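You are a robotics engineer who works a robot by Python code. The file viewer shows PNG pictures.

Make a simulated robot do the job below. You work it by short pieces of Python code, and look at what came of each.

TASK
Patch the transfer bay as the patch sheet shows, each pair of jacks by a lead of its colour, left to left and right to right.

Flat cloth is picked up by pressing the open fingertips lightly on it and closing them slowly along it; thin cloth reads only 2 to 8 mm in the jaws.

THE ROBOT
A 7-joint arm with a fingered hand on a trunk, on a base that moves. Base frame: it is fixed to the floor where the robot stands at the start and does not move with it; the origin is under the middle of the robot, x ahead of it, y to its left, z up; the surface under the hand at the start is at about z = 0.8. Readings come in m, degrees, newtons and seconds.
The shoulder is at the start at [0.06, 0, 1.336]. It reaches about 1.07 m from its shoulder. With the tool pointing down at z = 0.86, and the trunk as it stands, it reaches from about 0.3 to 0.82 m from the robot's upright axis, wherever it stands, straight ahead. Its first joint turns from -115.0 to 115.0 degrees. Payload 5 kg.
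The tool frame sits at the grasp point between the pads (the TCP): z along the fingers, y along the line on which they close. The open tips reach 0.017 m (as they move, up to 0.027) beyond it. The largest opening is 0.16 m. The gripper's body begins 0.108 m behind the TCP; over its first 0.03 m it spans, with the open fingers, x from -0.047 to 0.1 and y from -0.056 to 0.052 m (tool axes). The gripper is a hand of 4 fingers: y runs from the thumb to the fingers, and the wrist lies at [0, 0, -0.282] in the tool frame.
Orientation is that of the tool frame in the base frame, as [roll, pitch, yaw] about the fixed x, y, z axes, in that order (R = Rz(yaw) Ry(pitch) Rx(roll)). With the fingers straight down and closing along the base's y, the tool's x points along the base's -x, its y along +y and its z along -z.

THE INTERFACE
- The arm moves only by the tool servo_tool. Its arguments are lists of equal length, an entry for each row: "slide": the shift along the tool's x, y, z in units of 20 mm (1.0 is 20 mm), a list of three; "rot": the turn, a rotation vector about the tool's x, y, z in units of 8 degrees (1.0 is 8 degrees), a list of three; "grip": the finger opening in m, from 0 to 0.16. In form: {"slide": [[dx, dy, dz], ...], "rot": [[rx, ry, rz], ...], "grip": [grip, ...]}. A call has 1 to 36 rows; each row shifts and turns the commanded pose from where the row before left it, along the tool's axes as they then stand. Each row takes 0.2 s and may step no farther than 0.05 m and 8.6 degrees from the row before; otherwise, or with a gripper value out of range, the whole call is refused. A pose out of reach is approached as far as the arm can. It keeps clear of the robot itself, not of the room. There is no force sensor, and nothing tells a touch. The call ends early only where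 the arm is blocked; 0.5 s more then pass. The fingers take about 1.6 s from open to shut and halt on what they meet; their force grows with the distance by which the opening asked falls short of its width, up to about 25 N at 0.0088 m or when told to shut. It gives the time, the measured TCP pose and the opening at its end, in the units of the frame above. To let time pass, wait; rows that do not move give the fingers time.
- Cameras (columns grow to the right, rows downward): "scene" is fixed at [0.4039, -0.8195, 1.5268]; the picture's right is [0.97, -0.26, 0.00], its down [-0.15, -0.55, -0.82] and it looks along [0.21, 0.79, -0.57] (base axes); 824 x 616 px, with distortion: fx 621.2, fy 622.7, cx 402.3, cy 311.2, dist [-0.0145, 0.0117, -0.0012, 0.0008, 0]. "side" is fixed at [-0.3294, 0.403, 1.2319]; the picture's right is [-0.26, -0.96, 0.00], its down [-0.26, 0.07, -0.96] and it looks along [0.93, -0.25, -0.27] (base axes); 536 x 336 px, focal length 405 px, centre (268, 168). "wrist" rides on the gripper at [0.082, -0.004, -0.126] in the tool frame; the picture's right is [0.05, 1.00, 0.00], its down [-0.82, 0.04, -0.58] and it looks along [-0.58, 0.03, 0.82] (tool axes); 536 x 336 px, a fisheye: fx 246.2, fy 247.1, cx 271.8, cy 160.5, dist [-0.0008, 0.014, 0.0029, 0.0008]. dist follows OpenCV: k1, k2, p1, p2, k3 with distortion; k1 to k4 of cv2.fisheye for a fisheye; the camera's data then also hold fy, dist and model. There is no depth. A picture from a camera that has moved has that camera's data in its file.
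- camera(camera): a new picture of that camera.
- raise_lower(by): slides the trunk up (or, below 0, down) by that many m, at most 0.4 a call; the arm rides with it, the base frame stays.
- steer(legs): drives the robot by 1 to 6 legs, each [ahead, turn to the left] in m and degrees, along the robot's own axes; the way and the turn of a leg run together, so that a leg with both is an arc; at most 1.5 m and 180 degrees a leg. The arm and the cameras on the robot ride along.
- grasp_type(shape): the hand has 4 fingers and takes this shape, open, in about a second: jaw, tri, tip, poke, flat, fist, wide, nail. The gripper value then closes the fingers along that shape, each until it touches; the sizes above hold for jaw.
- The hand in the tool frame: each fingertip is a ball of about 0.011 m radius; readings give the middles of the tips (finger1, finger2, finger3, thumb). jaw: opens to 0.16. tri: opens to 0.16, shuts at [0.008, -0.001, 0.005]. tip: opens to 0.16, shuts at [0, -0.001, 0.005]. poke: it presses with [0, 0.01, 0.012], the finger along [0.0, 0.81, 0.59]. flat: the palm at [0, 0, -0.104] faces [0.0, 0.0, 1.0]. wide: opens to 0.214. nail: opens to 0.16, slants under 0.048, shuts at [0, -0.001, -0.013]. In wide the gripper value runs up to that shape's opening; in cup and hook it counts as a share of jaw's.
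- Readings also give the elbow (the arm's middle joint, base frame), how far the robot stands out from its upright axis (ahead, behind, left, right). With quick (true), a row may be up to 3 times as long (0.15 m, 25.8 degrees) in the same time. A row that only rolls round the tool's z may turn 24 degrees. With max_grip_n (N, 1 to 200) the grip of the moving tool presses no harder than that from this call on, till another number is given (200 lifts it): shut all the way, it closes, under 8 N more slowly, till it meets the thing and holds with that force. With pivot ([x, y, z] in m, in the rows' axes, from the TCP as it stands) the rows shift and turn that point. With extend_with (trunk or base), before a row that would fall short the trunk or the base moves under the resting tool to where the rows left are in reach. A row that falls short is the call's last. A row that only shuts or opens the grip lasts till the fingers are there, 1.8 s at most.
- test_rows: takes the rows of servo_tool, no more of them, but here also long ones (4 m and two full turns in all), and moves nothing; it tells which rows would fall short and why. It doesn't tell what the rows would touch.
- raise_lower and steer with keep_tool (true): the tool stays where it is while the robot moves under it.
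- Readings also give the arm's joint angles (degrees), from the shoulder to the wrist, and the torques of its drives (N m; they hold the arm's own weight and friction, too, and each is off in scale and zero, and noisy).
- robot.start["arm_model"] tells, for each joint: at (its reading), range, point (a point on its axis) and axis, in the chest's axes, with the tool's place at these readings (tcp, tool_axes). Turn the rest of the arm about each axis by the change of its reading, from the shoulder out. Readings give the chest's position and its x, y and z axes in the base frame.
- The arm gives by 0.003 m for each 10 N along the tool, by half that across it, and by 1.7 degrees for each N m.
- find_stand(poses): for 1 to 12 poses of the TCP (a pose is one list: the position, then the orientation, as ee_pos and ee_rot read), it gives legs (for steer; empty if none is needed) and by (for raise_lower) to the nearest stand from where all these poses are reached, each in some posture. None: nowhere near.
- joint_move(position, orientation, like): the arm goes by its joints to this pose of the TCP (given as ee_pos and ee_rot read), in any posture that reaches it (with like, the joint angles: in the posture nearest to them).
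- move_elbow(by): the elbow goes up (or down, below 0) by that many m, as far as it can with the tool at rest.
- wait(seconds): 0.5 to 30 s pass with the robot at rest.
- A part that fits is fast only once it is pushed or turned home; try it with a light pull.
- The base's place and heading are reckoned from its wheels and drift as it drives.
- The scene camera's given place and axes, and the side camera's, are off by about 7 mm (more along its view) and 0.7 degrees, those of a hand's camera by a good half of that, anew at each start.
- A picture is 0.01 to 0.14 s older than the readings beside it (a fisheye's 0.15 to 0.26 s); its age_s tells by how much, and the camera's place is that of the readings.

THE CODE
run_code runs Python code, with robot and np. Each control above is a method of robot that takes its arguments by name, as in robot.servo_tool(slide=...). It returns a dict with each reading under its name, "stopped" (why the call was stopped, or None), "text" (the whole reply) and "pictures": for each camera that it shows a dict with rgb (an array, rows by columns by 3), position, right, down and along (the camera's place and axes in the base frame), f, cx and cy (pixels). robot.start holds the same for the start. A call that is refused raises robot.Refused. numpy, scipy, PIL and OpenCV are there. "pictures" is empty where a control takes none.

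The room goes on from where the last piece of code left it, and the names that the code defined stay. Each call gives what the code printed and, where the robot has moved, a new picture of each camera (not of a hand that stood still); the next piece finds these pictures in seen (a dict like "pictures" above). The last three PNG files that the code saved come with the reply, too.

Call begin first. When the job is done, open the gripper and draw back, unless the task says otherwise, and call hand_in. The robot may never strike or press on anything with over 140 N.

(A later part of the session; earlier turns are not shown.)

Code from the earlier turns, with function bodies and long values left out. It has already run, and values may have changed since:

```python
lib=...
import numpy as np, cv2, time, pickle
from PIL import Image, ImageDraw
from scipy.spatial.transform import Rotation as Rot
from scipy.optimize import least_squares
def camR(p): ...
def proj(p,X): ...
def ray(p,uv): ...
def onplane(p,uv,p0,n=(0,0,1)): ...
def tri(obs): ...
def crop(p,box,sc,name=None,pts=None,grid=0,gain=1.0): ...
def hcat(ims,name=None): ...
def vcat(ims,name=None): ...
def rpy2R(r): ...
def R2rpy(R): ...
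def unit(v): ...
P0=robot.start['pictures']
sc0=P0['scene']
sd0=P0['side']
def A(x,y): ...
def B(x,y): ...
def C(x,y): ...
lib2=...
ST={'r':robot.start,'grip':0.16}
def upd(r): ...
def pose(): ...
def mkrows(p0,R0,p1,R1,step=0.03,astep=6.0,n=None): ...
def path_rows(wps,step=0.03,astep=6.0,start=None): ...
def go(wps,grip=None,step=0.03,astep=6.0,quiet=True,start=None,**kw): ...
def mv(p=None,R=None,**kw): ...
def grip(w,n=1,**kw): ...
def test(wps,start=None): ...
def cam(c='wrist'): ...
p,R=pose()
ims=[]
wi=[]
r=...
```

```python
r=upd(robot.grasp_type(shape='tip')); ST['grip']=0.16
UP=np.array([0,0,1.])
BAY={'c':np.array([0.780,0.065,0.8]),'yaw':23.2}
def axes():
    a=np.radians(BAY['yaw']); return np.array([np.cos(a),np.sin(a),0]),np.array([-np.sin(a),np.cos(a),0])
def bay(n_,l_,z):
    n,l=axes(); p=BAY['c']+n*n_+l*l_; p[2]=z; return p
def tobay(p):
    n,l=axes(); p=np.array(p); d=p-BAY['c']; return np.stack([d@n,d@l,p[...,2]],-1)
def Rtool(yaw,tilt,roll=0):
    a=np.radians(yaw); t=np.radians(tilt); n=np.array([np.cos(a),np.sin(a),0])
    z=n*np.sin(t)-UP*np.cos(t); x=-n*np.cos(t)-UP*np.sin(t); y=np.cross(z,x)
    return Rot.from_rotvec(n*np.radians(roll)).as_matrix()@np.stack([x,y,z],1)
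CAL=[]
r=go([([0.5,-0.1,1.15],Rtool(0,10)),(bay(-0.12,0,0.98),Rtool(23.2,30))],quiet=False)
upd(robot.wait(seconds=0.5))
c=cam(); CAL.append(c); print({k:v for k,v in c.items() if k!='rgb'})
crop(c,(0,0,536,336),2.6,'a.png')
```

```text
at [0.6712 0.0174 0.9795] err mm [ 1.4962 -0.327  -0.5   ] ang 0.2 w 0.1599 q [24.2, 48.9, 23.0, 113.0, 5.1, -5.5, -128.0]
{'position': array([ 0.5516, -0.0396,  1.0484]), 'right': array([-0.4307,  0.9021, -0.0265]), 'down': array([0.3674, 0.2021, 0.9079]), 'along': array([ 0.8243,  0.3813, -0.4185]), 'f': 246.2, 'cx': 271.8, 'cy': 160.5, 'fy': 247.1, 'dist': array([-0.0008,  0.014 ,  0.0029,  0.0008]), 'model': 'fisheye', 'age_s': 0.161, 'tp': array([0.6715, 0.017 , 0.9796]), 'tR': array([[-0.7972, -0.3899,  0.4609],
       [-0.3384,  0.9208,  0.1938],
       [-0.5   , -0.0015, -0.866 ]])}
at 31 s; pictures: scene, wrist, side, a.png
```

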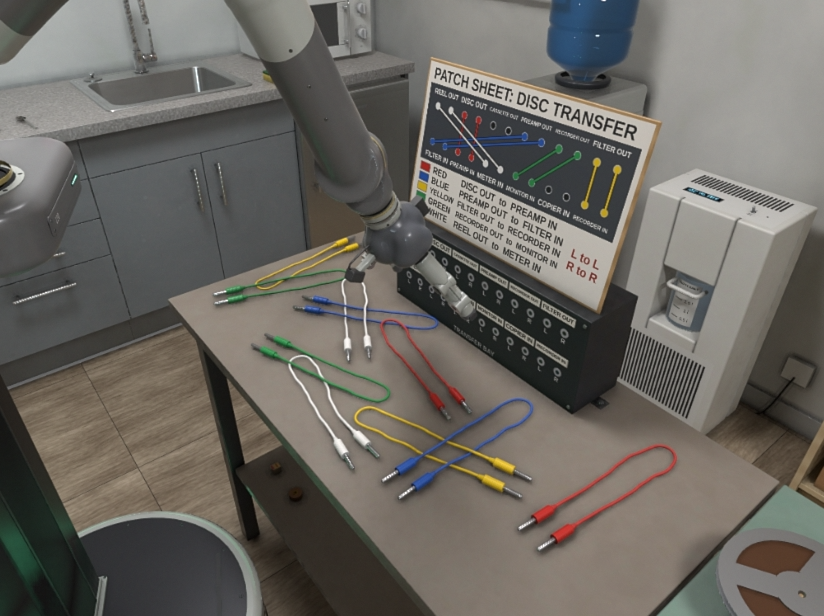

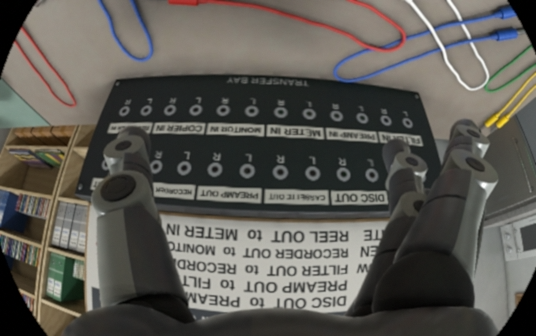

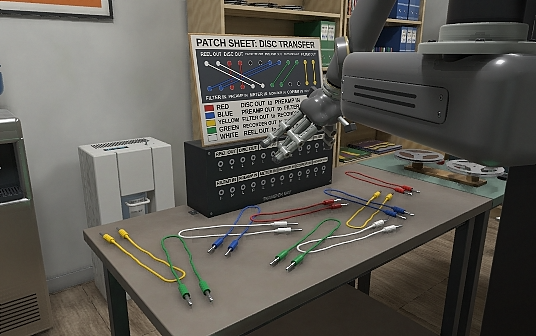

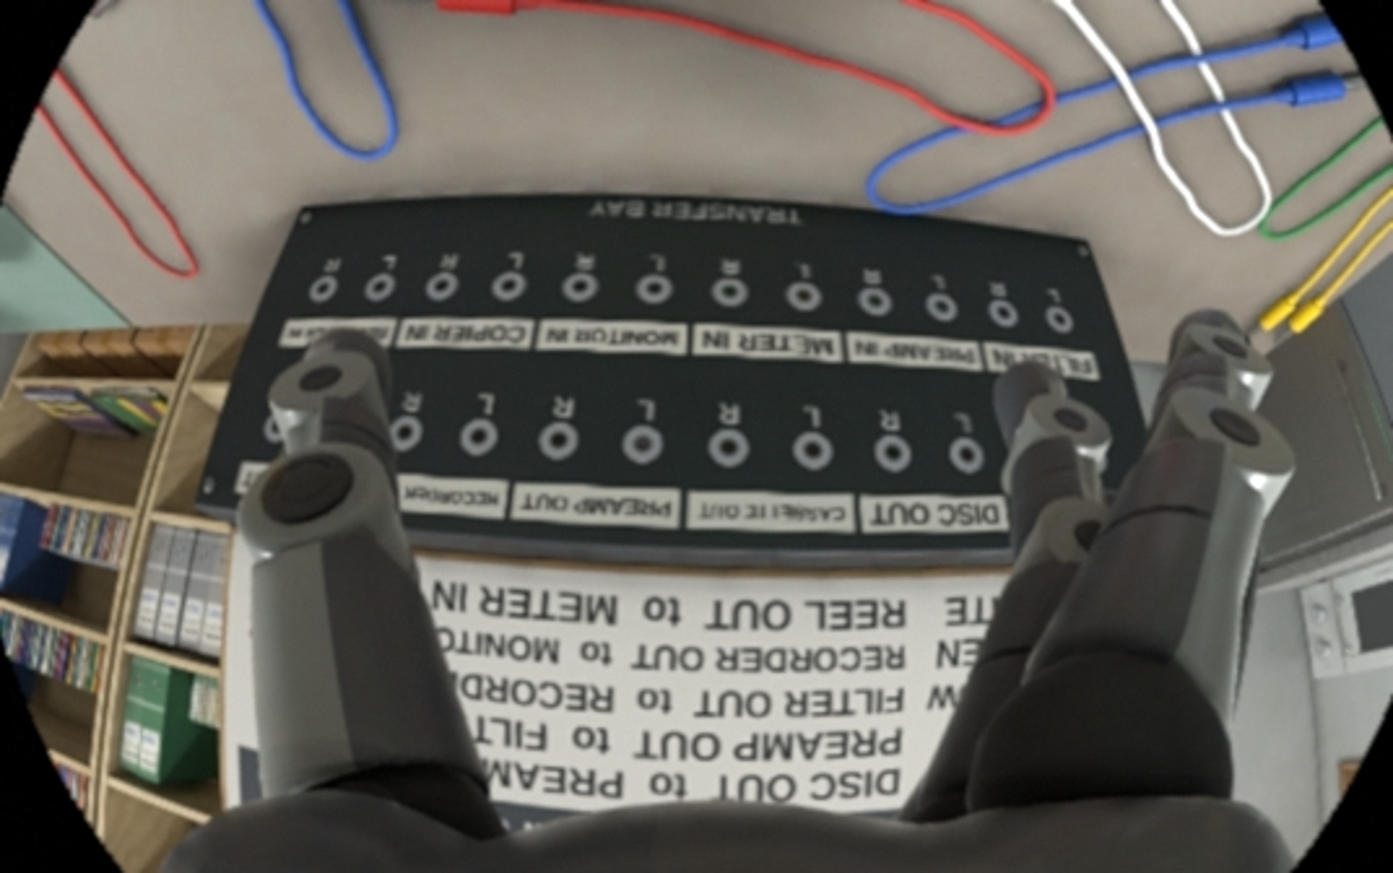

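```python
poses=[(-0.08,0.10,0.93,23.2,30,0),(-0.07,0.12,0.96,5,20,0),(-0.10,0.05,0.99,45,45,15),(-0.07,-0.03,0.92,23.2,40,-15),(-0.07,-0.12,0.90,23.2,30,0),(-0.10,-0.12,0.97,50,15,0),(-0.10,-0.05,0.96,-5,40,20),(-0.16,0,0.95,23.2,10,0)]
for n_,l_,z,yw,tl,rl in poses:
    r=mv(bay(n_,l_,z),Rtool(yw,tl,rl),quiet=False); upd(robot.wait(seconds=0.5)); CAL.append(cam())
vcat([hcat([Image.fromarray(c['rgb']) for c in CAL[i:i+3]]) for i in (0,3,6)],'a.png')
```

```text
at [0.6656 0.124  0.9307] err mm [-1.475  -1.3982  0.7   ] ang 0.2 w 0.1599 q [7.9, 54.7, 18.5, 110.9, 18.3, -14.5, -125.5]
at [0.6672 0.1468 0.9576] err mm [-1.1875 -0.9203 -2.4   ] ang 0.8 w 0.1599 q [-25.0, 50.3, -12.1, 104.3, 34.9, 9.0, -115.4]
at [0.6695 0.0744 0.9928] err mm [1.1106 2.8374 2.8   ] ang 0.6 w 0.1599 q [53.0, 72.2, 52.3, 105.6, -12.2, 14.5, -154.6]
at [0.7265 0.01   0.9194] err mm [-0.9788  0.15   -0.6   ] ang 0.13 w 0.1599 q [21.9, 62.8, 23.3, 108.0, 17.5, -33.9, -137.7]
at [ 0.7615 -0.0744  0.8997] err mm [-1.4336 -1.5278 -0.3   ] ang 0.37 w 0.1599 q [29.6, 67.2, 23.2, 87.4, 3.2, 7.0, -143.7]
at [ 0.7361 -0.0848  0.9705] err mm [ 0.7405 -0.1096  0.5   ] ang 0.36 w 0.1599 q [26.7, 60.3, 21.9, 79.7, -19.4, 41.5, -160.5]
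at [ 0.7049 -0.0201  0.9609] err mm [-2.8836  0.251   0.9   ] ang 0.37 w 0.1599 q [47.0, 66.3, 42.9, 113.0, 18.6, -26.1, -120.2]
at [0.6331 0.0047 0.947 ] err mm [ 0.1617  2.7307 -3.    ] ang 0.24 w 0.1599 q [1.9, 49.0, 0.3, 104.7, 8.6, 20.0, -132.8]
at 51 s; pictures: scene, wrist, side, a.png
```

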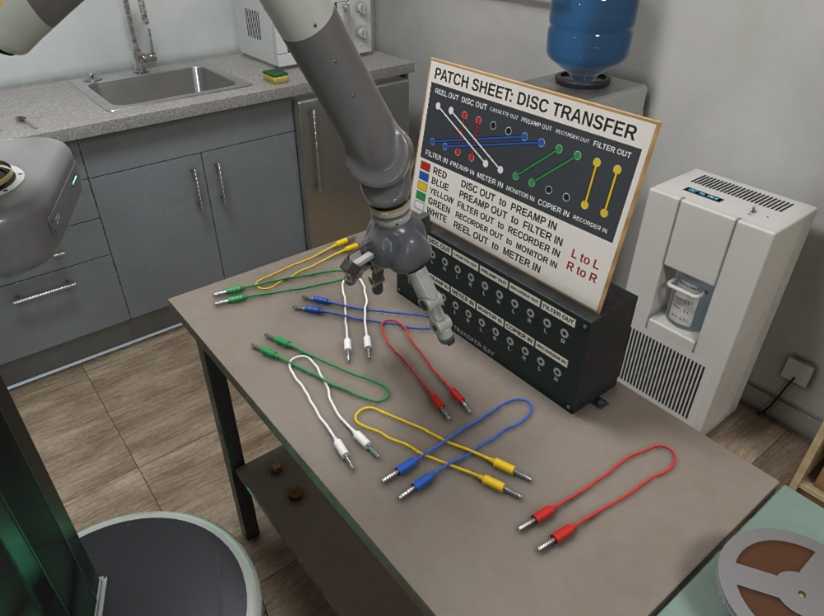

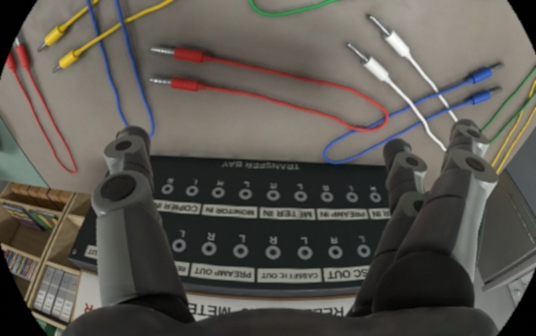

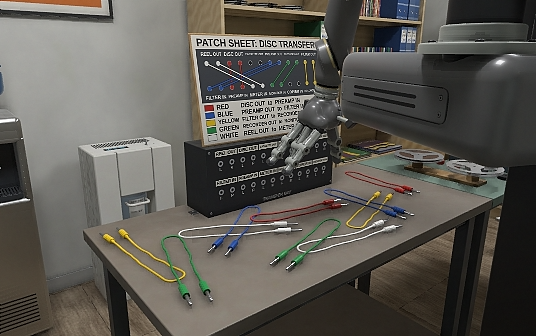

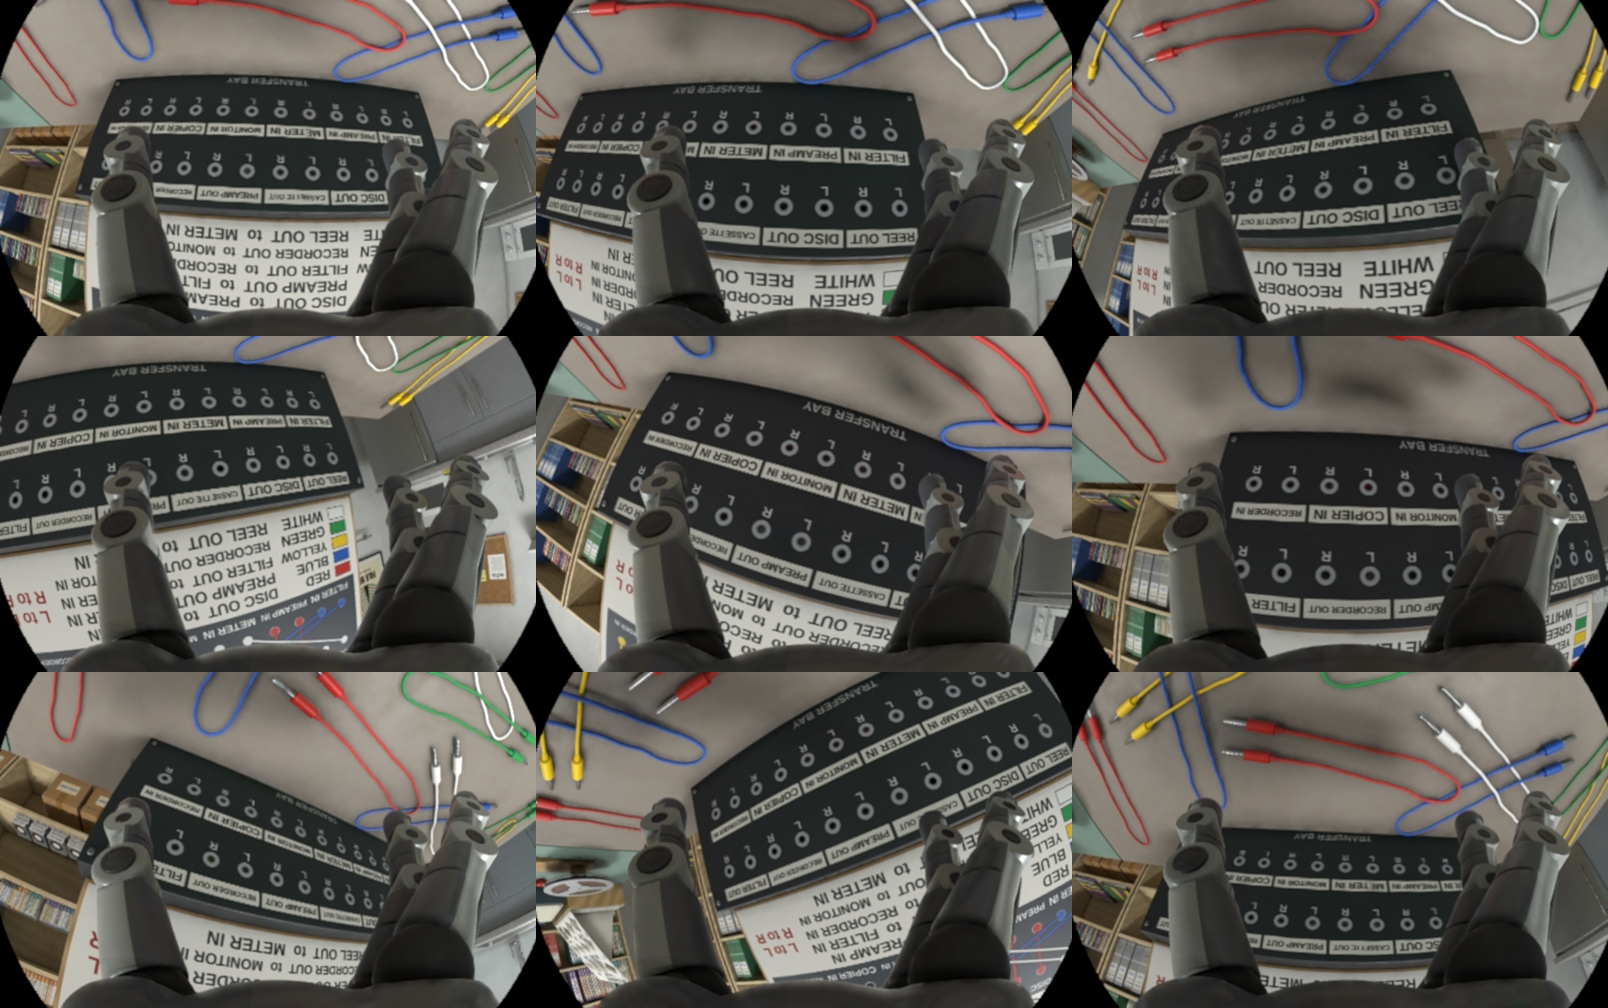

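```python
BAY.update(pitch=0.036,zb=0.8645,zt=0.9445)
def jack(row,i): return bay(0,(6.5-i)*BAY['pitch'],BAY['zt'] if row=='T' else BAY['zb'])
def rectify(p,o,ex,ey,w,h,res):
    xs=(np.arange(w)-(w-1)/2)*res; ys=(np.arange(h)-(h-1)/2)*res
    X=o+xs[None,:,None]*ex+ys[:,None,None]*ey
    uv=proj(p,X.reshape(-1,3)).reshape(h,w,2).astype(np.float32)
    return cv2.remap(p['rgb'],uv[...,0],uv[...,1],cv2.INTER_CUBIC,borderValue=(0,0,0))
def ringT(res,ro=0.008,ri=0.0037,sig=0.0006,hw=0.0105):
    k=int(hw/res); y,x=np.mgrid[-k:k+1,-k:k+1]*res; r=np.hypot(x,y)
    T=((r<ro)&(r>ri)).astype(np.float32); return cv2.GaussianBlur(T,(0,0),sig/res)
def findring(p,X,rad=0.012,res=0.0002):
    n,l=axes(); T=ringT(res); k=T.shape[0]//2; m=int(rad/res); N=2*(k+m)+1
    g=rectify(p,X,-l,-UP,N,N,res).astype(np.float32).mean(2)
    cc=cv2.matchTemplate(g,T,cv2.TM_CCOEFF_NORMED); j,i=np.unravel_index(cc.argmax(),cc.shape)
    s=cc[j,i]
    if not(0<i<2*m and 0<j<2*m): return None,0
    di=0.5*(cc[j,i-1]-cc[j,i+1])/(cc[j,i-1]-2*s+cc[j,i+1]); dj=0.5*(cc[j-1,i]-cc[j+1,i])/(cc[j-1,i]-2*s+cc[j+1,i])
    Y=X-l*(i+di-m)*res-UP*(j+dj-m)*res
    return proj(p,Y)[0],float(s)
# nominal mount
c=CAL[0]; HE0=(c['tR'].T@(c['position']-c['tp']), c['tR'].T@camR(c).T)
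t0=np.mean([c['tR'].T@(c['position']-c['tp']) for c in CAL],0); R0=Rot.from_matrix([c['tR'].T@camR(c).T for c in CAL]).mean().as_matrix()
print(t0,R0, np.std([c['tR'].T@(c['position']-c['tp']) for c in CAL],0))
HE={'t':t0.copy(),'R':R0.copy()}
def fixw(c,t=None,R=None):
    t=HE['t'] if t is None else t; R=HE['R'] if R is None else R
    q=dict(c); q['position']=c['tp']+c['tR']@t; M=c['tR']@R; q['right'],q['down'],q['along']=M.T; return q
def detect(rad):
    obs=[]
    for k,c in enumerate(CAL):
        q=fixw(c)
        for row in 'TB':
            for i in range(1,13):
                X=jack(row,i); uv=proj(q,X)[0]
                if not(15<uv[0]<520 and 12<uv[1]<324): continue
                u,s=findring(q,X,rad)
                if s>0.8: obs.append((k,row,i,u,s))
    return obs
def ba(obs):
    def unpack(x):
        BAY['c']=np.array([x[0],x[1],0.8]); BAY['yaw']=x[2]; BAY['pitch']=x[3]; BAY['zb']=x[4]; BAY['zt']=x[5]
        HE['t']=t0+x[6:9]; HE['R']=R0@Rot.from_rotvec(x[9:12]).as_matrix()
    def res(x):
        unpack(x); Q=[fixw(c) for c in CAL]
        return np.concatenate([proj(Q[k],jack(r,i))[0]-u for k,r,i,u,s in obs]+[x[6:9]/0.004*0.5,x[9:12]/0.007*0.5])
    x0=np.r_[BAY['c'][:2],BAY['yaw'],BAY['pitch'],BAY['zb'],BAY['zt'],HE['t']-t0,Rot.from_matrix(R0.T@HE['R']).as_rotvec()]
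    s=least_squares(res,x0,loss='soft_l1',f_scale=0.5,x_scale=[.001,.001,.1,.0001,.001,.001,.001,.001,.001,.002,.002,.002]); e=res(s.x)[:-6].reshape(-1,2)
    print(len(obs),s.x,'rms',np.sqrt((e**2).mean()))
    return e
obs=detect(0.013); e=ba(obs); obs=detect(0.004); e=ba(obs)
for k in range(len(CAL)):
    m=[j for j,o in enumerate(obs) if o[0]==k]; print(k,len(m),e[m].mean(0),e[m].std(0))
n,l=axes()
vcat([Image.fromarray(rectify(fixw(CAL[k]),bay(0,0,0.9),-l,-UP,1400,520,0.00035)) for k in (0,1,5)],'a.png')
```

```text
[ 0.0804 -0.0048 -0.1251] [[ 0.052  -0.815  -0.5771]
 [ 0.9986  0.0424  0.0302]
 [-0.0002 -0.5779  0.8161]] [0.0004 0.001  0.001 ]
155 [ 0.7767  0.0599 22.9311  0.0359  0.8659  0.9458  0.0017  0.0043 -0.0013  0.0025  0.0007  0.005 ] rms 0.5027290875032621
164 [ 0.7766  0.0599 22.9154  0.0359  0.866   0.9459  0.0017  0.0042 -0.0014  0.0028  0.0012  0.0049] rms 0.49794737243902365
0 20 [-0.3104 -0.1116] [0.1758 0.0747]
1 21 [0.7823 0.0512] [0.2066 0.1809]
2 17 [-0.0883  0.2607] [0.1866 0.1146]
3 19 [ 0.2617 -0.4451] [0.2684 0.0779]
4 15 [-0.8613 -0.2531] [0.1699 0.1211]
5 15 [-0.0177  1.4182] [0.2992 0.158 ]
6 19 [ 0.2228 -0.1519] [0.0987 0.0339]
7 22 [-0.2141 -0.1749] [0.1771 0.0447]
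8 16 [0.0471 0.6228] [0.1406 0.0737]
at 51 s; pictures: a.png
```

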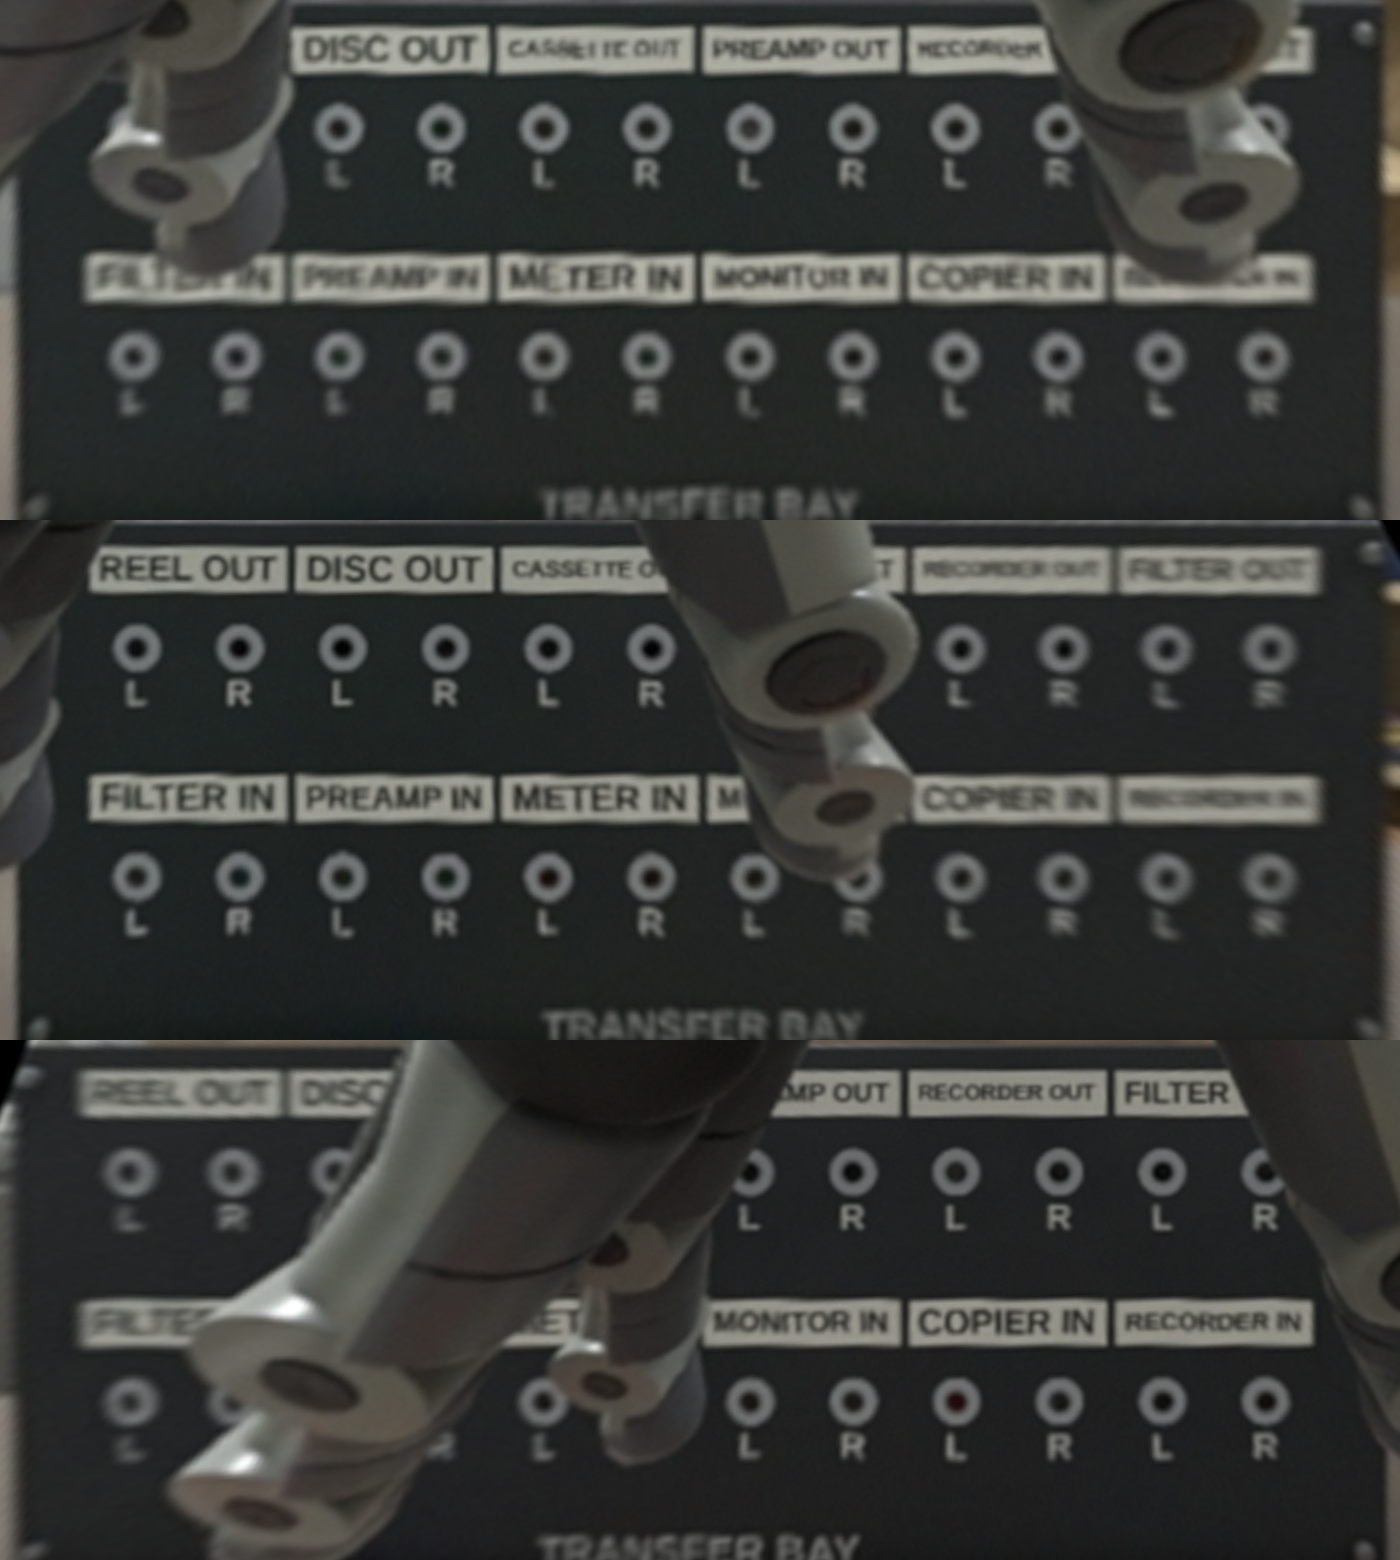

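```python
for c in CAL: print(1000*(c['tR'].T@(c['position']-c['tp'])-t0), np.degrees(Rot.from_matrix(R0.T@c['tR'].T@camR(c).T).as_rotvec()), c['age_s'])
def fixw_ee(c):
    q=dict(c); q['position']=c['tp']+c['tR']@HE['t']; M=c['tR']@HE['R']; q['right'],q['down'],q['along']=M.T; return q
def toolof(c):
    M=Rot.from_matrix(camR(c).T).as_matrix(); R=M@R0.T; return c['position']-R@t0,R
def fixw(c):
    tp,tR=toolof(c); q=dict(c); q['position']=tp+tR@HE['t']; M=tR@HE['R']; q['right'],q['down'],q['along']=M.T; return q
e=ba(obs)
for k in range(len(CAL)):
    m=[j for j,o in enumerate(obs) if o[0]==k]; print(k,len(m),e[m].mean(0),e[m].std(0))
print(robot.camera(camera='wrist')['text'])
for i in range(3):
    r=robot.wait(seconds=0.5); print(r['ee_pos'],r['ee_rot'],r['joint angles'],r['fingertips'], robot.camera(camera='wrist')['pictures']['wrist']['position'])
```

```text
[-0.1042 -0.6784 -0.7437] [0.011  0.0076 0.053 ] 0.161
[0.6085 1.497  0.677 ] [ 0.0288  0.0992 -0.0988] 0.178
[-0.0998  1.3237 -0.1564] [ 0.0951 -0.0382  0.0295] 0.184
[ 0.2627 -0.8193 -0.7172] [0.0053 0.088  0.0319] 0.162
[0.4585 0.1657 1.2131] [-0.048  -0.1796  0.0708] 0.171
[-0.4956 -0.197  -0.9274] [-0.0483 -0.0591 -0.0024] 0.177
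[ 0.3805 -1.423  -0.0764] [ 0.0383 -0.0207 -0.0262] 0.169
[-0.3725  0.7767  1.8766] [0.0142 0.0292 0.028 ] 0.166
[-0.6381 -0.6453 -1.1457] [-0.0964  0.0735 -0.0857] 0.179
164 [ 0.7795  0.0602 23.1336  0.0361  0.8651  0.9454 -0.0004  0.0027 -0.0012  0.0061  0.004   0.0037] rms 0.4163591196675125
0 20 [ 0.1398 -0.3205] [0.3002 0.2228]
1 21 [-0.3893  0.4724] [0.2581 0.1272]
2 17 [0.1009 0.6544] [0.25   0.2185]
3 19 [ 0.4257 -0.8026] [0.1885 0.2132]
4 15 [-0.1569 -0.2552] [0.1907 0.1878]
5 15 [-0.2931 -0.1445] [0.4676 0.316 ]
6 19 [0.0915 0.3924] [0.1167 0.045 ]
7 22 [-0.0249  0.0755] [0.1467 0.1971]
8 16 [ 0.0375 -0.2993] [0.0982 0.1124]
taken
[0.6331, 0.0043, 0.9471] [-179.9, 10.2, -156.7] [1.9, 49.0, 0.3, 104.8, 8.6, 20.0, -132.9] [[0.0298, 0.1251, -0.0152], [0.0001, 0.0904, 0.0069], [-0.0304, 0.1237, -0.0152], [-0.0004, -0.0928, 0.0056]] [ 0.5425 -0.0403  1.0572]
[0.6331, 0.0043, 0.9471] [-179.9, 10.2, -156.7] [1.9, 49.0, 0.3, 104.8, 8.6, 20.0, -132.9] [[0.0298, 0.1251, -0.0152], [0.0001, 0.0904, 0.0069], [-0.0304, 0.1237, -0.0152], [-0.0004, -0.0928, 0.0056]] [ 0.5425 -0.0403  1.0572]
[0.6331, 0.0043, 0.9471] [-179.9, 10.2, -156.7] [1.9, 49.0, 0.3, 104.8, 8.6, 20.0, -132.9] [[0.0298, 0.1251, -0.0152], [0.0001, 0.0904, 0.0069], [-0.0304, 0.1237, -0.0152], [-0.0004, -0.0928, 0.0056]] [ 0.5425 -0.0403  1.0572]
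at 52 s; pictures: scene, wrist, side
```

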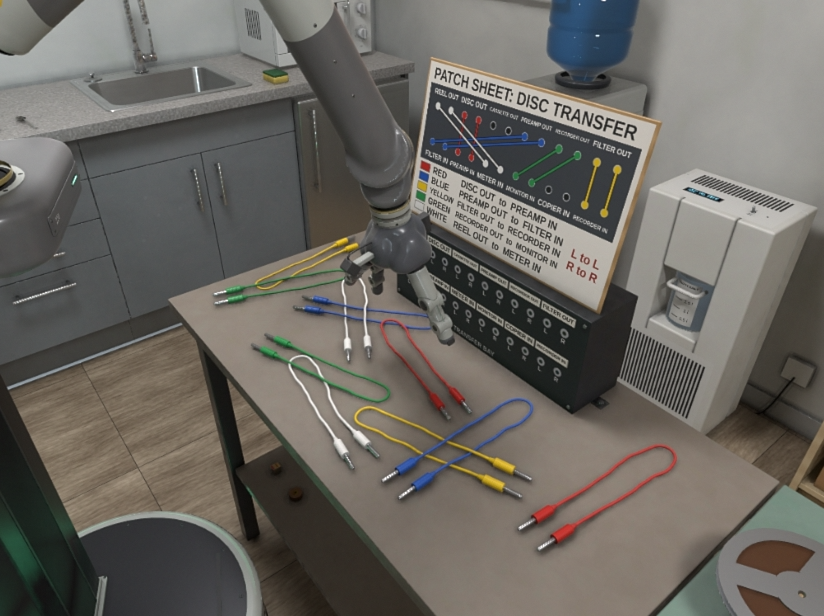

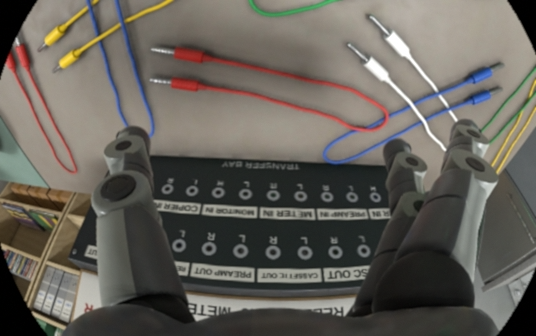

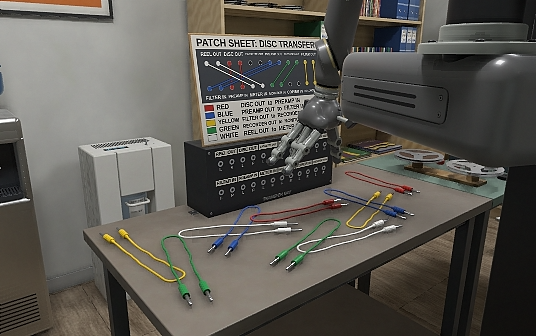

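```python
def toolof(c):
    M=Rot.from_matrix(camR(c).T).as_matrix(); R=M@R0.T; p=c['position']-R@t0
    return (p+c['tp'])/2, Rot.from_matrix([R,c['tR']]).mean().as_matrix()
def fixw(c):
    if 'tp2' not in c: c['tp2'],c['tR2']=toolof(c)
    tp,tR=c['tp2'],c['tR2']; q=dict(c); q['position']=tp+tR@HE['t']; M=tR@HE['R']; q['right'],q['down'],q['along']=M.T; return q
CMD={'p':pose()[0],'R':pose()[1]}
SUR=[]
def tmove(p,R):
    r=go([(p,R)],start=(CMD['p'],CMD['R']),quiet=False); CMD['p']=np.array(p,float); CMD['R']=R; return r
for n_,l_,z,yw,tl in [(-0.22,0.0,1.0,23.2,-25),(-0.22,0.22,0.98,23.2,-25),(-0.25,0.38,0.98,23.2,-25),(-0.28,-0.15,0.98,23.2,-25),(-0.2,-0.35,0.98,23.2,-25),(-0.25,-0.05,1.05,23.2,-15)]:
    r=tmove(bay(n_,l_,z),Rtool(yw,tl)); upd(robot.wait(seconds=0.5)); SUR.append(cam())
vcat([hcat([Image.fromarray(c['rgb']) for c in SUR[i:i+3]]) for i in (0,3)],'a.png')
```

```text
at [ 0.579  -0.0287  1.0007] err mm [ 1.8117 -2.5171  0.7   ] ang 0.2 w 0.1599 q [-12.3, 56.0, -15.7, 84.0, -17.4, 75.9, -136.4]
at [0.4932 0.1717 0.9815] err mm [ 2.4443 -4.4273  1.5   ] ang 0.4 w 0.1599 q [-30.1, 53.4, -10.9, 93.0, -10.3, 70.5, -117.6]
at [0.4007 0.3086 0.9788] err mm [ 0.3922 -2.8757 -1.2   ] ang 0.22 w 0.1599 q [-43.3, 52.3, -6.5, 95.2, -5.3, 68.2, -103.5]
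at [ 0.5834 -0.1892  0.9802] err mm [ 2.4558 -1.5059  0.2   ] ang 0.28 w 0.1599 q [0.9, 61.1, -18.4, 78.0, -19.2, 74.3, -148.1]
at [ 0.6882 -0.2929  0.9808] err mm [-44.8867  47.2824   0.8   ] ang 0.26 w 0.1599 q [16.5, 92.3, -21.4, 10.6, -35.5, 118.7, -173.1]
at [ 0.5226 -0.0356  1.0534] err mm [-46.6444  48.3487   3.4   ] ang 0.51 w 0.1599 q [-2.9, 37.3, -4.3, 106.8, -20.5, 58.0, -125.9]
at 71 s; pictures: scene, wrist, side, a.png
```

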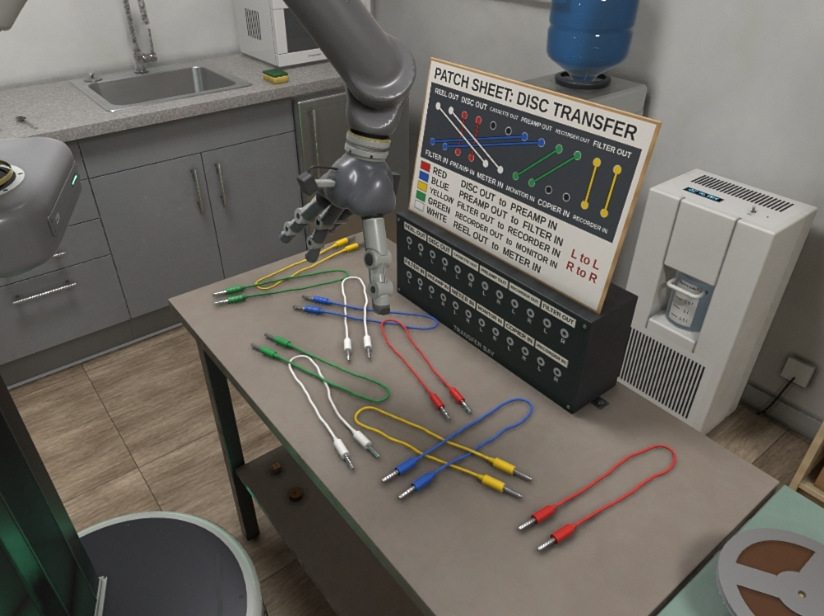

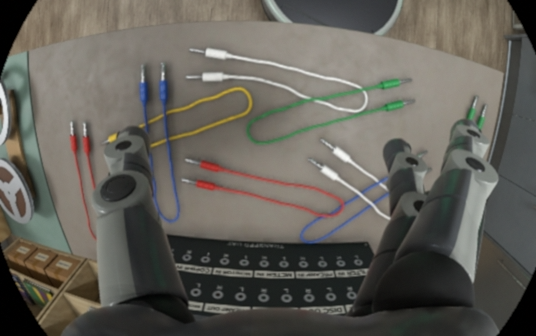

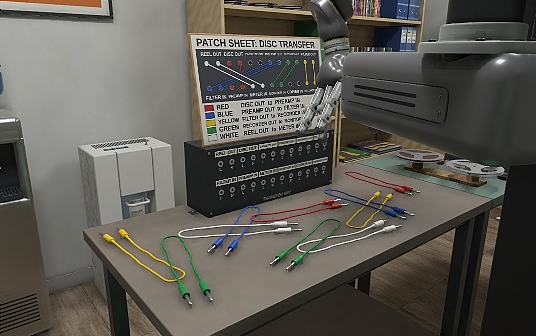

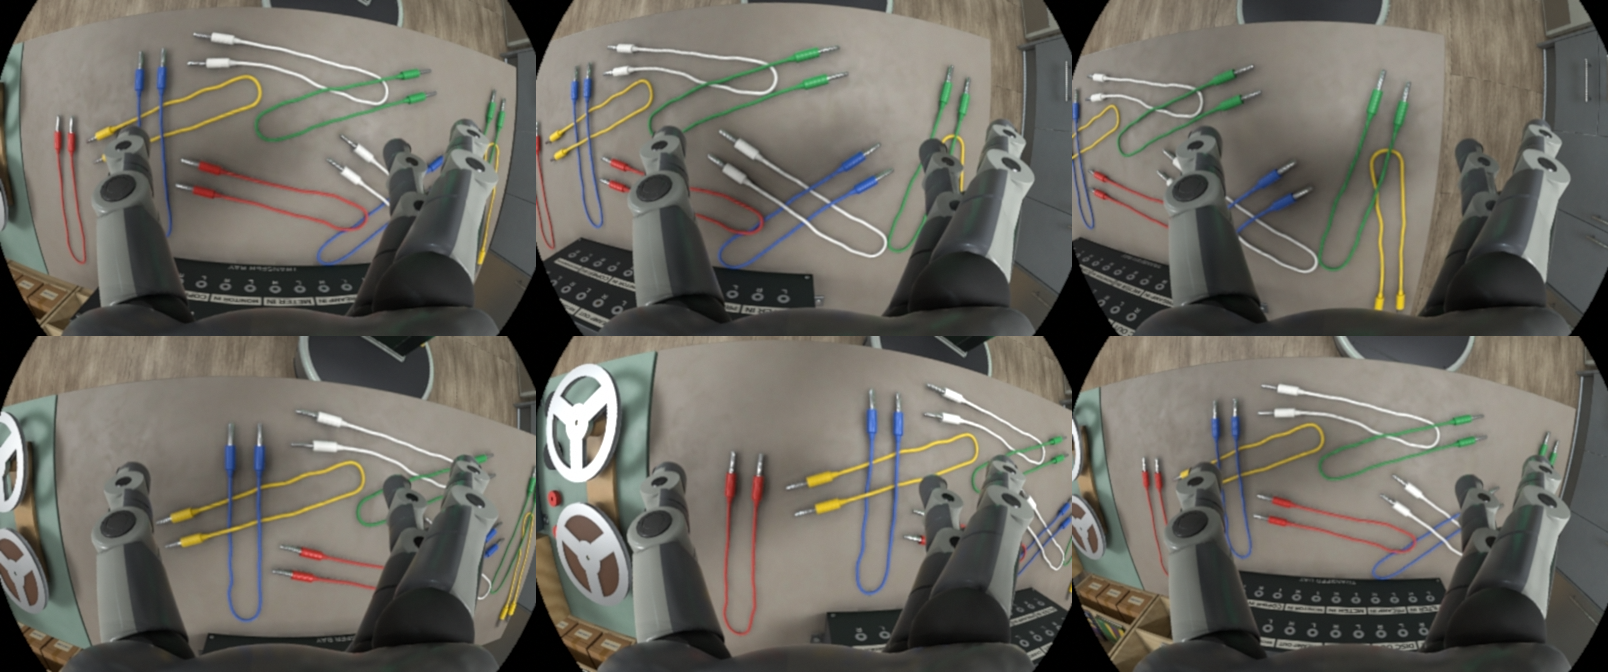

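```python
# refit with per-picture pose noise
def ba2(obs,CAL):
    K=len(CAL)
    for c in CAL: c['tp0'],c['tR0']=toolof(c)
    rows=np.array([o[1]=='T' for o in obs]); idx=np.array([o[2] for o in obs]); ks=np.array([o[0] for o in obs]); U=np.array([o[3] for o in obs])
    def res(x):
        BAY['c']=np.array([x[0],x[1],0.8]); BAY['yaw']=x[2]; BAY['pitch']=x[3]; BAY['zb']=x[4]; BAY['zt']=x[5]
        HE['t']=t0+x[6:9]; HE['R']=R0@Rot.from_rotvec(x[9:12]).as_matrix(); d=x[12:].reshape(K,6)
        n,l=axes(); X=BAY['c']+l*((6.5-idx)*x[3])[:,None]; X[:,2]=np.where(rows,x[5],x[4]); E=np.zeros_like(U)
        for k,c in enumerate(CAL):
            c['tp2']=c['tp0']+d[k,:3]; c['tR2']=c['tR0']@Rot.from_rotvec(d[k,3:]).as_matrix(); m=ks==k
            if m.any(): E[m]=proj(fixw(c),X[m])-U[m]
        return np.concatenate([E.ravel()/0.12,x[6:9]/0.004,x[9:12]/0.007,(d[:,:3]/0.0005).ravel(),(d[:,3:]/0.001).ravel(),[(x[3]-0.036)/0.00002]])
    x0=np.r_[BAY['c'][:2],BAY['yaw'],BAY['pitch'],BAY['zb'],BAY['zt'],HE['t']-t0,Rot.from_matrix(R0.T@HE['R']).as_rotvec(),np.zeros(6*K)]
    s=least_squares(res,x0,loss='soft_l1',f_scale=2,x_scale='jac'); e=res(s.x)
    cov=np.linalg.inv(s.jac.T@s.jac); print(s.x[:12],'\n sd',np.sqrt(np.diag(cov))[:12],'rms px',np.sqrt((e[:2*len(obs)]**2).mean())*0.12)
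    print(s.x[12:].reshape(K,6)*1000)
ba2(obs,CAL); print(HE,BAY)
n,l=axes()
def top(p,cn,cl,w,h,res,z=0.8075): 
    n,l=axes(); return rectify(p,bay(cn,cl,z),-l,-n,w,h,res)
# finger mask for the open tip shape
st=np.array([c['rgb'].astype(float) for c in CAL+SUR]); 
mask=np.zeros((336,536),np.uint8)
cv2.fillPoly(mask,[np.array([(100,122),(155,120),(160,190),(200,305),(345,300),(380,135),(430,130),(450,112),(500,115),(505,190),(480,300),(536,336),(40,336),(90,300),(85,180)])],255)
W,H,res=1560,900,0.0008
acc=np.zeros((H,W,3)); best=np.zeros((H,W))
for c in SUR+[CAL[8],CAL[0]]:
    q=fixw(c); im=top(q,-0.13,0.0,W,H,res,0.804)
    yy,xx=np.mgrid[:336,:536]; wv=(255*np.clip(1-np.hypot(xx-272,yy-160)/290,0.01,1)*(mask==0)).astype(np.uint8)
    q2=dict(q); q2['rgb']=wv; w=top(q2,-0.13,0.0,W,H,res,0.804).astype(float)
    m=w>best; acc[m]=im[m]; best[m]=w[m]
im=Image.fromarray(acc.astype(np.uint8)); d=ImageDraw.Draw(im)
for L in np.arange(-0.6,0.61,0.1): x=W/2-L/res; d.line([x,0,x,10],fill='cyan'); d.text((x+2,10),'%.1f'%L,fill='cyan')
for N in np.arange(-0.4,0.21,0.1): y=H/2-(N+0.13)/res; d.line([0,y,10,y],fill='cyan'); d.text((12,y),'%.1f'%N,fill='cyan')
im.save('a.png')
```

```text
[ 0.778   0.0602 22.9385  0.036   0.8661  0.9461  0.0005  0.0038 -0.0015  0.0032  0.0018  0.0045] 
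 sd [0.0006 0.0006 0.0801 0.     0.0007 0.0007 0.0006 0.0007 0.0007 0.0007 0.0013 0.0007] rms px 0.07060699989777595
[[ 0.4713 -0.0533 -0.6503 -0.1659  0.1964 -0.7099]
 [ 0.6044  0.3572 -0.0469  0.4744 -0.4071  0.3653]
 [-0.5031 -0.0063  0.728   0.1191 -0.9237 -0.2477]
 [-0.8843 -0.1263 -0.2678 -1.1542  0.0511 -0.1196]
 [-0.1097 -0.6745  0.0392  1.5202  0.7476 -0.1575]
 [ 0.8189  0.4574  0.2233 -0.2283 -0.0659  1.0841]
 [-0.4042 -0.0799  0.1976 -0.1899  0.1601  0.4448]
 [-0.2508 -0.0702 -0.0279  0.017   0.4357 -0.1692]
 [ 0.2713  0.1429 -0.1631 -0.2801 -0.158  -0.3232]]
{'t': array([ 0.081 , -0.001 , -0.1266]), 'R': array([[ 0.0494, -0.8171, -0.5744],
       [ 0.9988,  0.038 ,  0.0319],
       [-0.0042, -0.5752,  0.818 ]])} {'c': array([0.778 , 0.0602, 0.8   ]), 'yaw': np.float64(22.938505653345977), 'pitch': np.float64(0.036000543035636164), 'zb': np.float64(0.8660820672864368), 'zt': np.float64(0.9461386174074186)}
at 71 s; pictures: a.png
```

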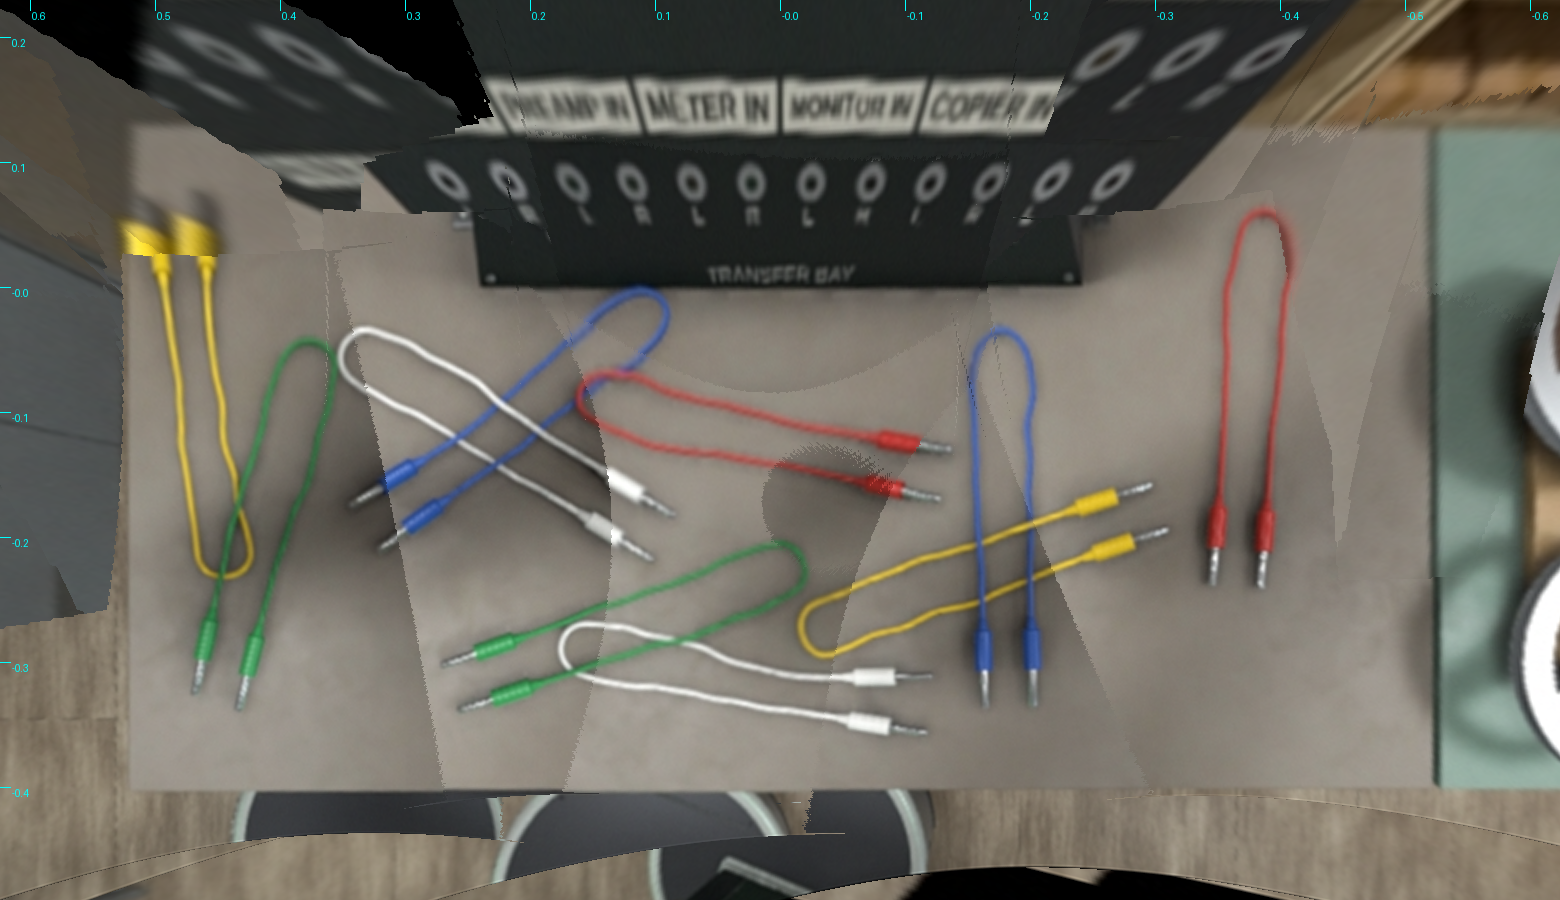

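```python
lib3 = r'''
def hand_pts(w=0.03):
    h=w/2
    P=[(0,-h-0.013,0.004,0.011),(0,-h-0.03,-0.015,0.014),(0,-max(0.066,h+0.03),-0.045,0.018),(0,-0.05,-0.08,0.018),(0,-0.04,-0.11,0.02),
       (0,h+0.010,0.006,0.011),(0,h+0.025,-0.014,0.012),(0,h+0.04,-0.05,0.013)]
    for x in (0.03,-0.03): P+=[(x,0.124,-0.014,0.011),(x,0.105,-0.028,0.012),(x,0.08,-0.055,0.014),(x,0.04,-0.10,0.016)]
    P+=[(0,0,-0.145,0.058),(-0.045,0,-0.125,0.02),(0,0,-0.21,0.045),(0,0,-0.282,0.06),(0.09,0,-0.135,0.026)]
    return np.array(P)
def clear(p,R,w=0.03,skip_tips=False):
    H=hand_pts(w); X=tobay(p+H[:,:3]@R.T); r=H[:,3]
    dt=X[:,2]-0.8-r
    if skip_tips: dt[[0,5]]=1
    q=np.maximum(np.maximum(np.array([0,-0.242,0.7])-X,X-np.array([0.125,0.242,0.988])),0); db=np.linalg.norm(q,axis=1)-r
    a=np.array([0.015,0.988]); b=np.array([0.072,1.28]); u=(b-a); t=np.clip(((X[:,[0,2]]-a)@u)/(u@u),0,1)
    ds=np.hypot(np.linalg.norm(X[:,[0,2]]-a-t[:,None]*u,axis=1),np.maximum(np.abs(X[:,1])-0.24,0))-r
    return np.array([dt.min(),db.min(),ds.min()])
def pathclear(wps,w,start):
    p,R=start; m=np.ones(3)
    for p1,R1 in wps:
        rv=Rot.from_matrix(R.T@R1).as_rotvec()
        for t in np.linspace(0,1,13)[1:]: m=np.minimum(m,clear(p+(p1-p)*t,R@Rot.from_rotvec(rv*t).as_matrix(),w,True))
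        p,R=p1,R1
    return m
def sync():
    CMD['p'],CMD['R']=pose()
def M(wps,grip=None,step=0.03,astep=6.0,margin=0.004,k=0.35,v=False,**kw):
    """move through way points from the tracked commanded pose"""
    p,R=CMD['p'],CMD['R']; W=[]
    for p1,R1 in wps:
        p=p if p1 is None else np.array(p1,float); R=R if R1 is None else R1; W.append((p,R))
    if grip is not None: ST['grip']=grip
    if margin is not None:
        c=pathclear(W,max(ST['grip'],0.014),(CMD['p'],CMD['R']))
        if c.min()<margin: raise RuntimeError('clearance table,bay,sheet %s'%c)
    S,Q,p,R=path_rows(W,step,astep,(CMD['p'],CMD['R']))
    for i in range(0,len(S),36):
        r=upd(robot.servo_tool(slide=S[i:i+36],rot=Q[i:i+36],grip=[ST['grip']]*len(S[i:i+36]),**kw))
        if r['stopped']: break
    pm,Rm=pose(); e=pm-p; ev=Rot.from_matrix(R.T@Rm).as_rotvec(); ea=np.degrees(np.linalg.norm(ev))
    if r['stopped'] or np.linalg.norm(e)>0.012 or ea>4:
        sync(); raise RuntimeError('stopped %s err %s ang %.1f q %s'%(r['stopped'],e*1000,ea,r['joint angles']))
    CMD['p']=p+k*e; CMD['R']=R@Rot.from_rotvec(k*ev).as_matrix()
    if v: print('bay',tobay(pm),'err',np.round(e*1000,1),'ang %.2f'%ea,'w',r['grip_width'],'q',r['joint angles'])
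    return r
def yawpath(p1,y0,t0_,r0,y1,t1,r1,p0=None):
    p0=CMD['p'] if p0 is None else p0; n=max(1,int(np.ceil(abs(y1-y0)/30)))
    return [(p0+(np.array(p1)-p0)*s,Rtool(y0+(y1-y0)*s,t0_+(t1-t0_)*s,r0+(r1-r0)*s)) for s in np.arange(1,n+1)/n]
def look(t=0.5):
    upd(robot.wait(seconds=t)); c=cam(); c['tips']=np.array(ST['r']['fingertips']); c['w']=ST['r']['grip_width']; return fixw(c)
'''
open('lib3.py','w').write(lib3); exec(lib3); sync()
YB=BAY['yaw']
pr=bay(-0.160,-0.083,0.807)
r=M(yawpath(pr+[0,0,0.10],23.2,-15,0,-77,-20,0),grip=0.06,v=True); c1=look()
r=M([(pr+[0,0,0.05],Rtool(-77,33))],v=True); c2=look()
hcat([top(c1,-0.14,-0.085,700,600,0.0002,0.807),top(c2,-0.14,-0.085,700,600,0.0002,0.807)],'a.png')
crop(c2,(150,0,400,200),5,'b.png',grid=20)
```

```text
bay [-0.1579 -0.0828  0.9056] err [ 1.8  1.  -1.4] ang 0.51 w 0.0599 q [7.9, 67.9, -11.9, 73.6, 18.7, 64.3, -69.5]
bay [-0.1594 -0.083   0.8587] err [0.5 0.2 1.7] ang 0.25 w 0.0599 q [-39.4, 82.3, -45.3, 86.9, 21.4, 31.6, -21.0]
Traceback (most recent call last):
  File "code11", line 57, in <module>
    hcat([top(c1,-0.14,-0.085,700,600,0.0002,0.807),top(c2,-0.14,-0.085,700,600,0.0002,0.807)],'a.png')
    ~~~~^^^^^^^^^^^^^^^^^^^^^^^^^^^^^^^^^^^^^^^^^^^^^^^^^^^^^^^^^^^^^^^^^^^^^^^^^^^^^^^^^^^^^^^^^^^^^^^
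AttributeError: 'numpy.ndarray' object has no attribute 'width'
at 79 s; pictures: scene, wrist, side
```

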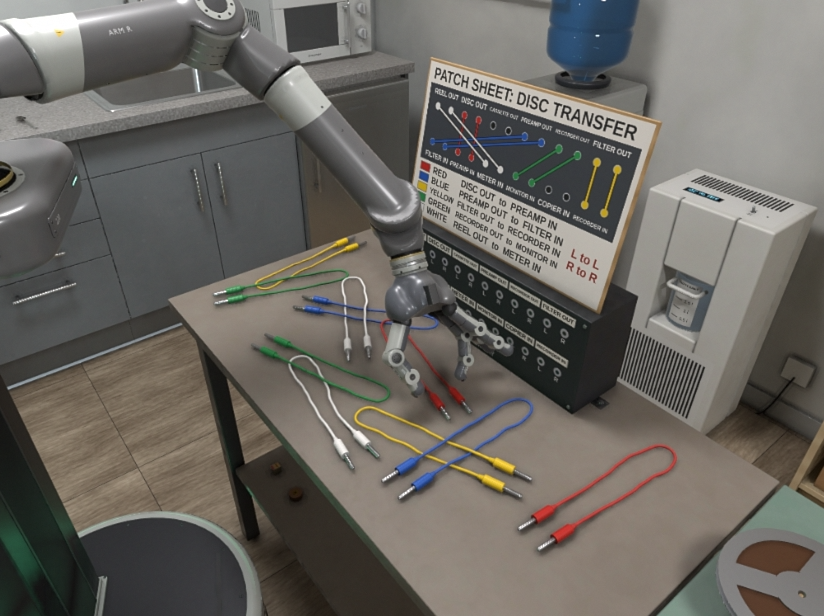

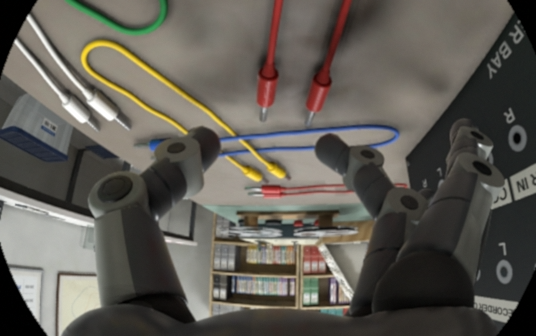

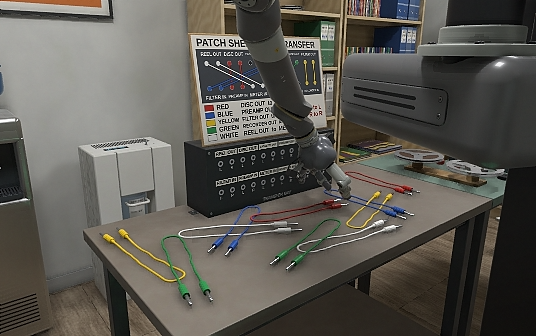

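```python
I=Image.fromarray
hcat([I(top(c1,-0.14,-0.085,700,600,0.0002,0.807)),I(top(c2,-0.14,-0.085,700,600,0.0002,0.807))],'a.png')
print(proj(c1,pr))
hcat([crop(c1,(230,70,330,190),7,grid=10),crop(c2,(240,30,340,150),7,grid=10)],'b.png')
```

```text
[[263.4666 129.2907]]
at 79 s; pictures: a.png, b.png
```

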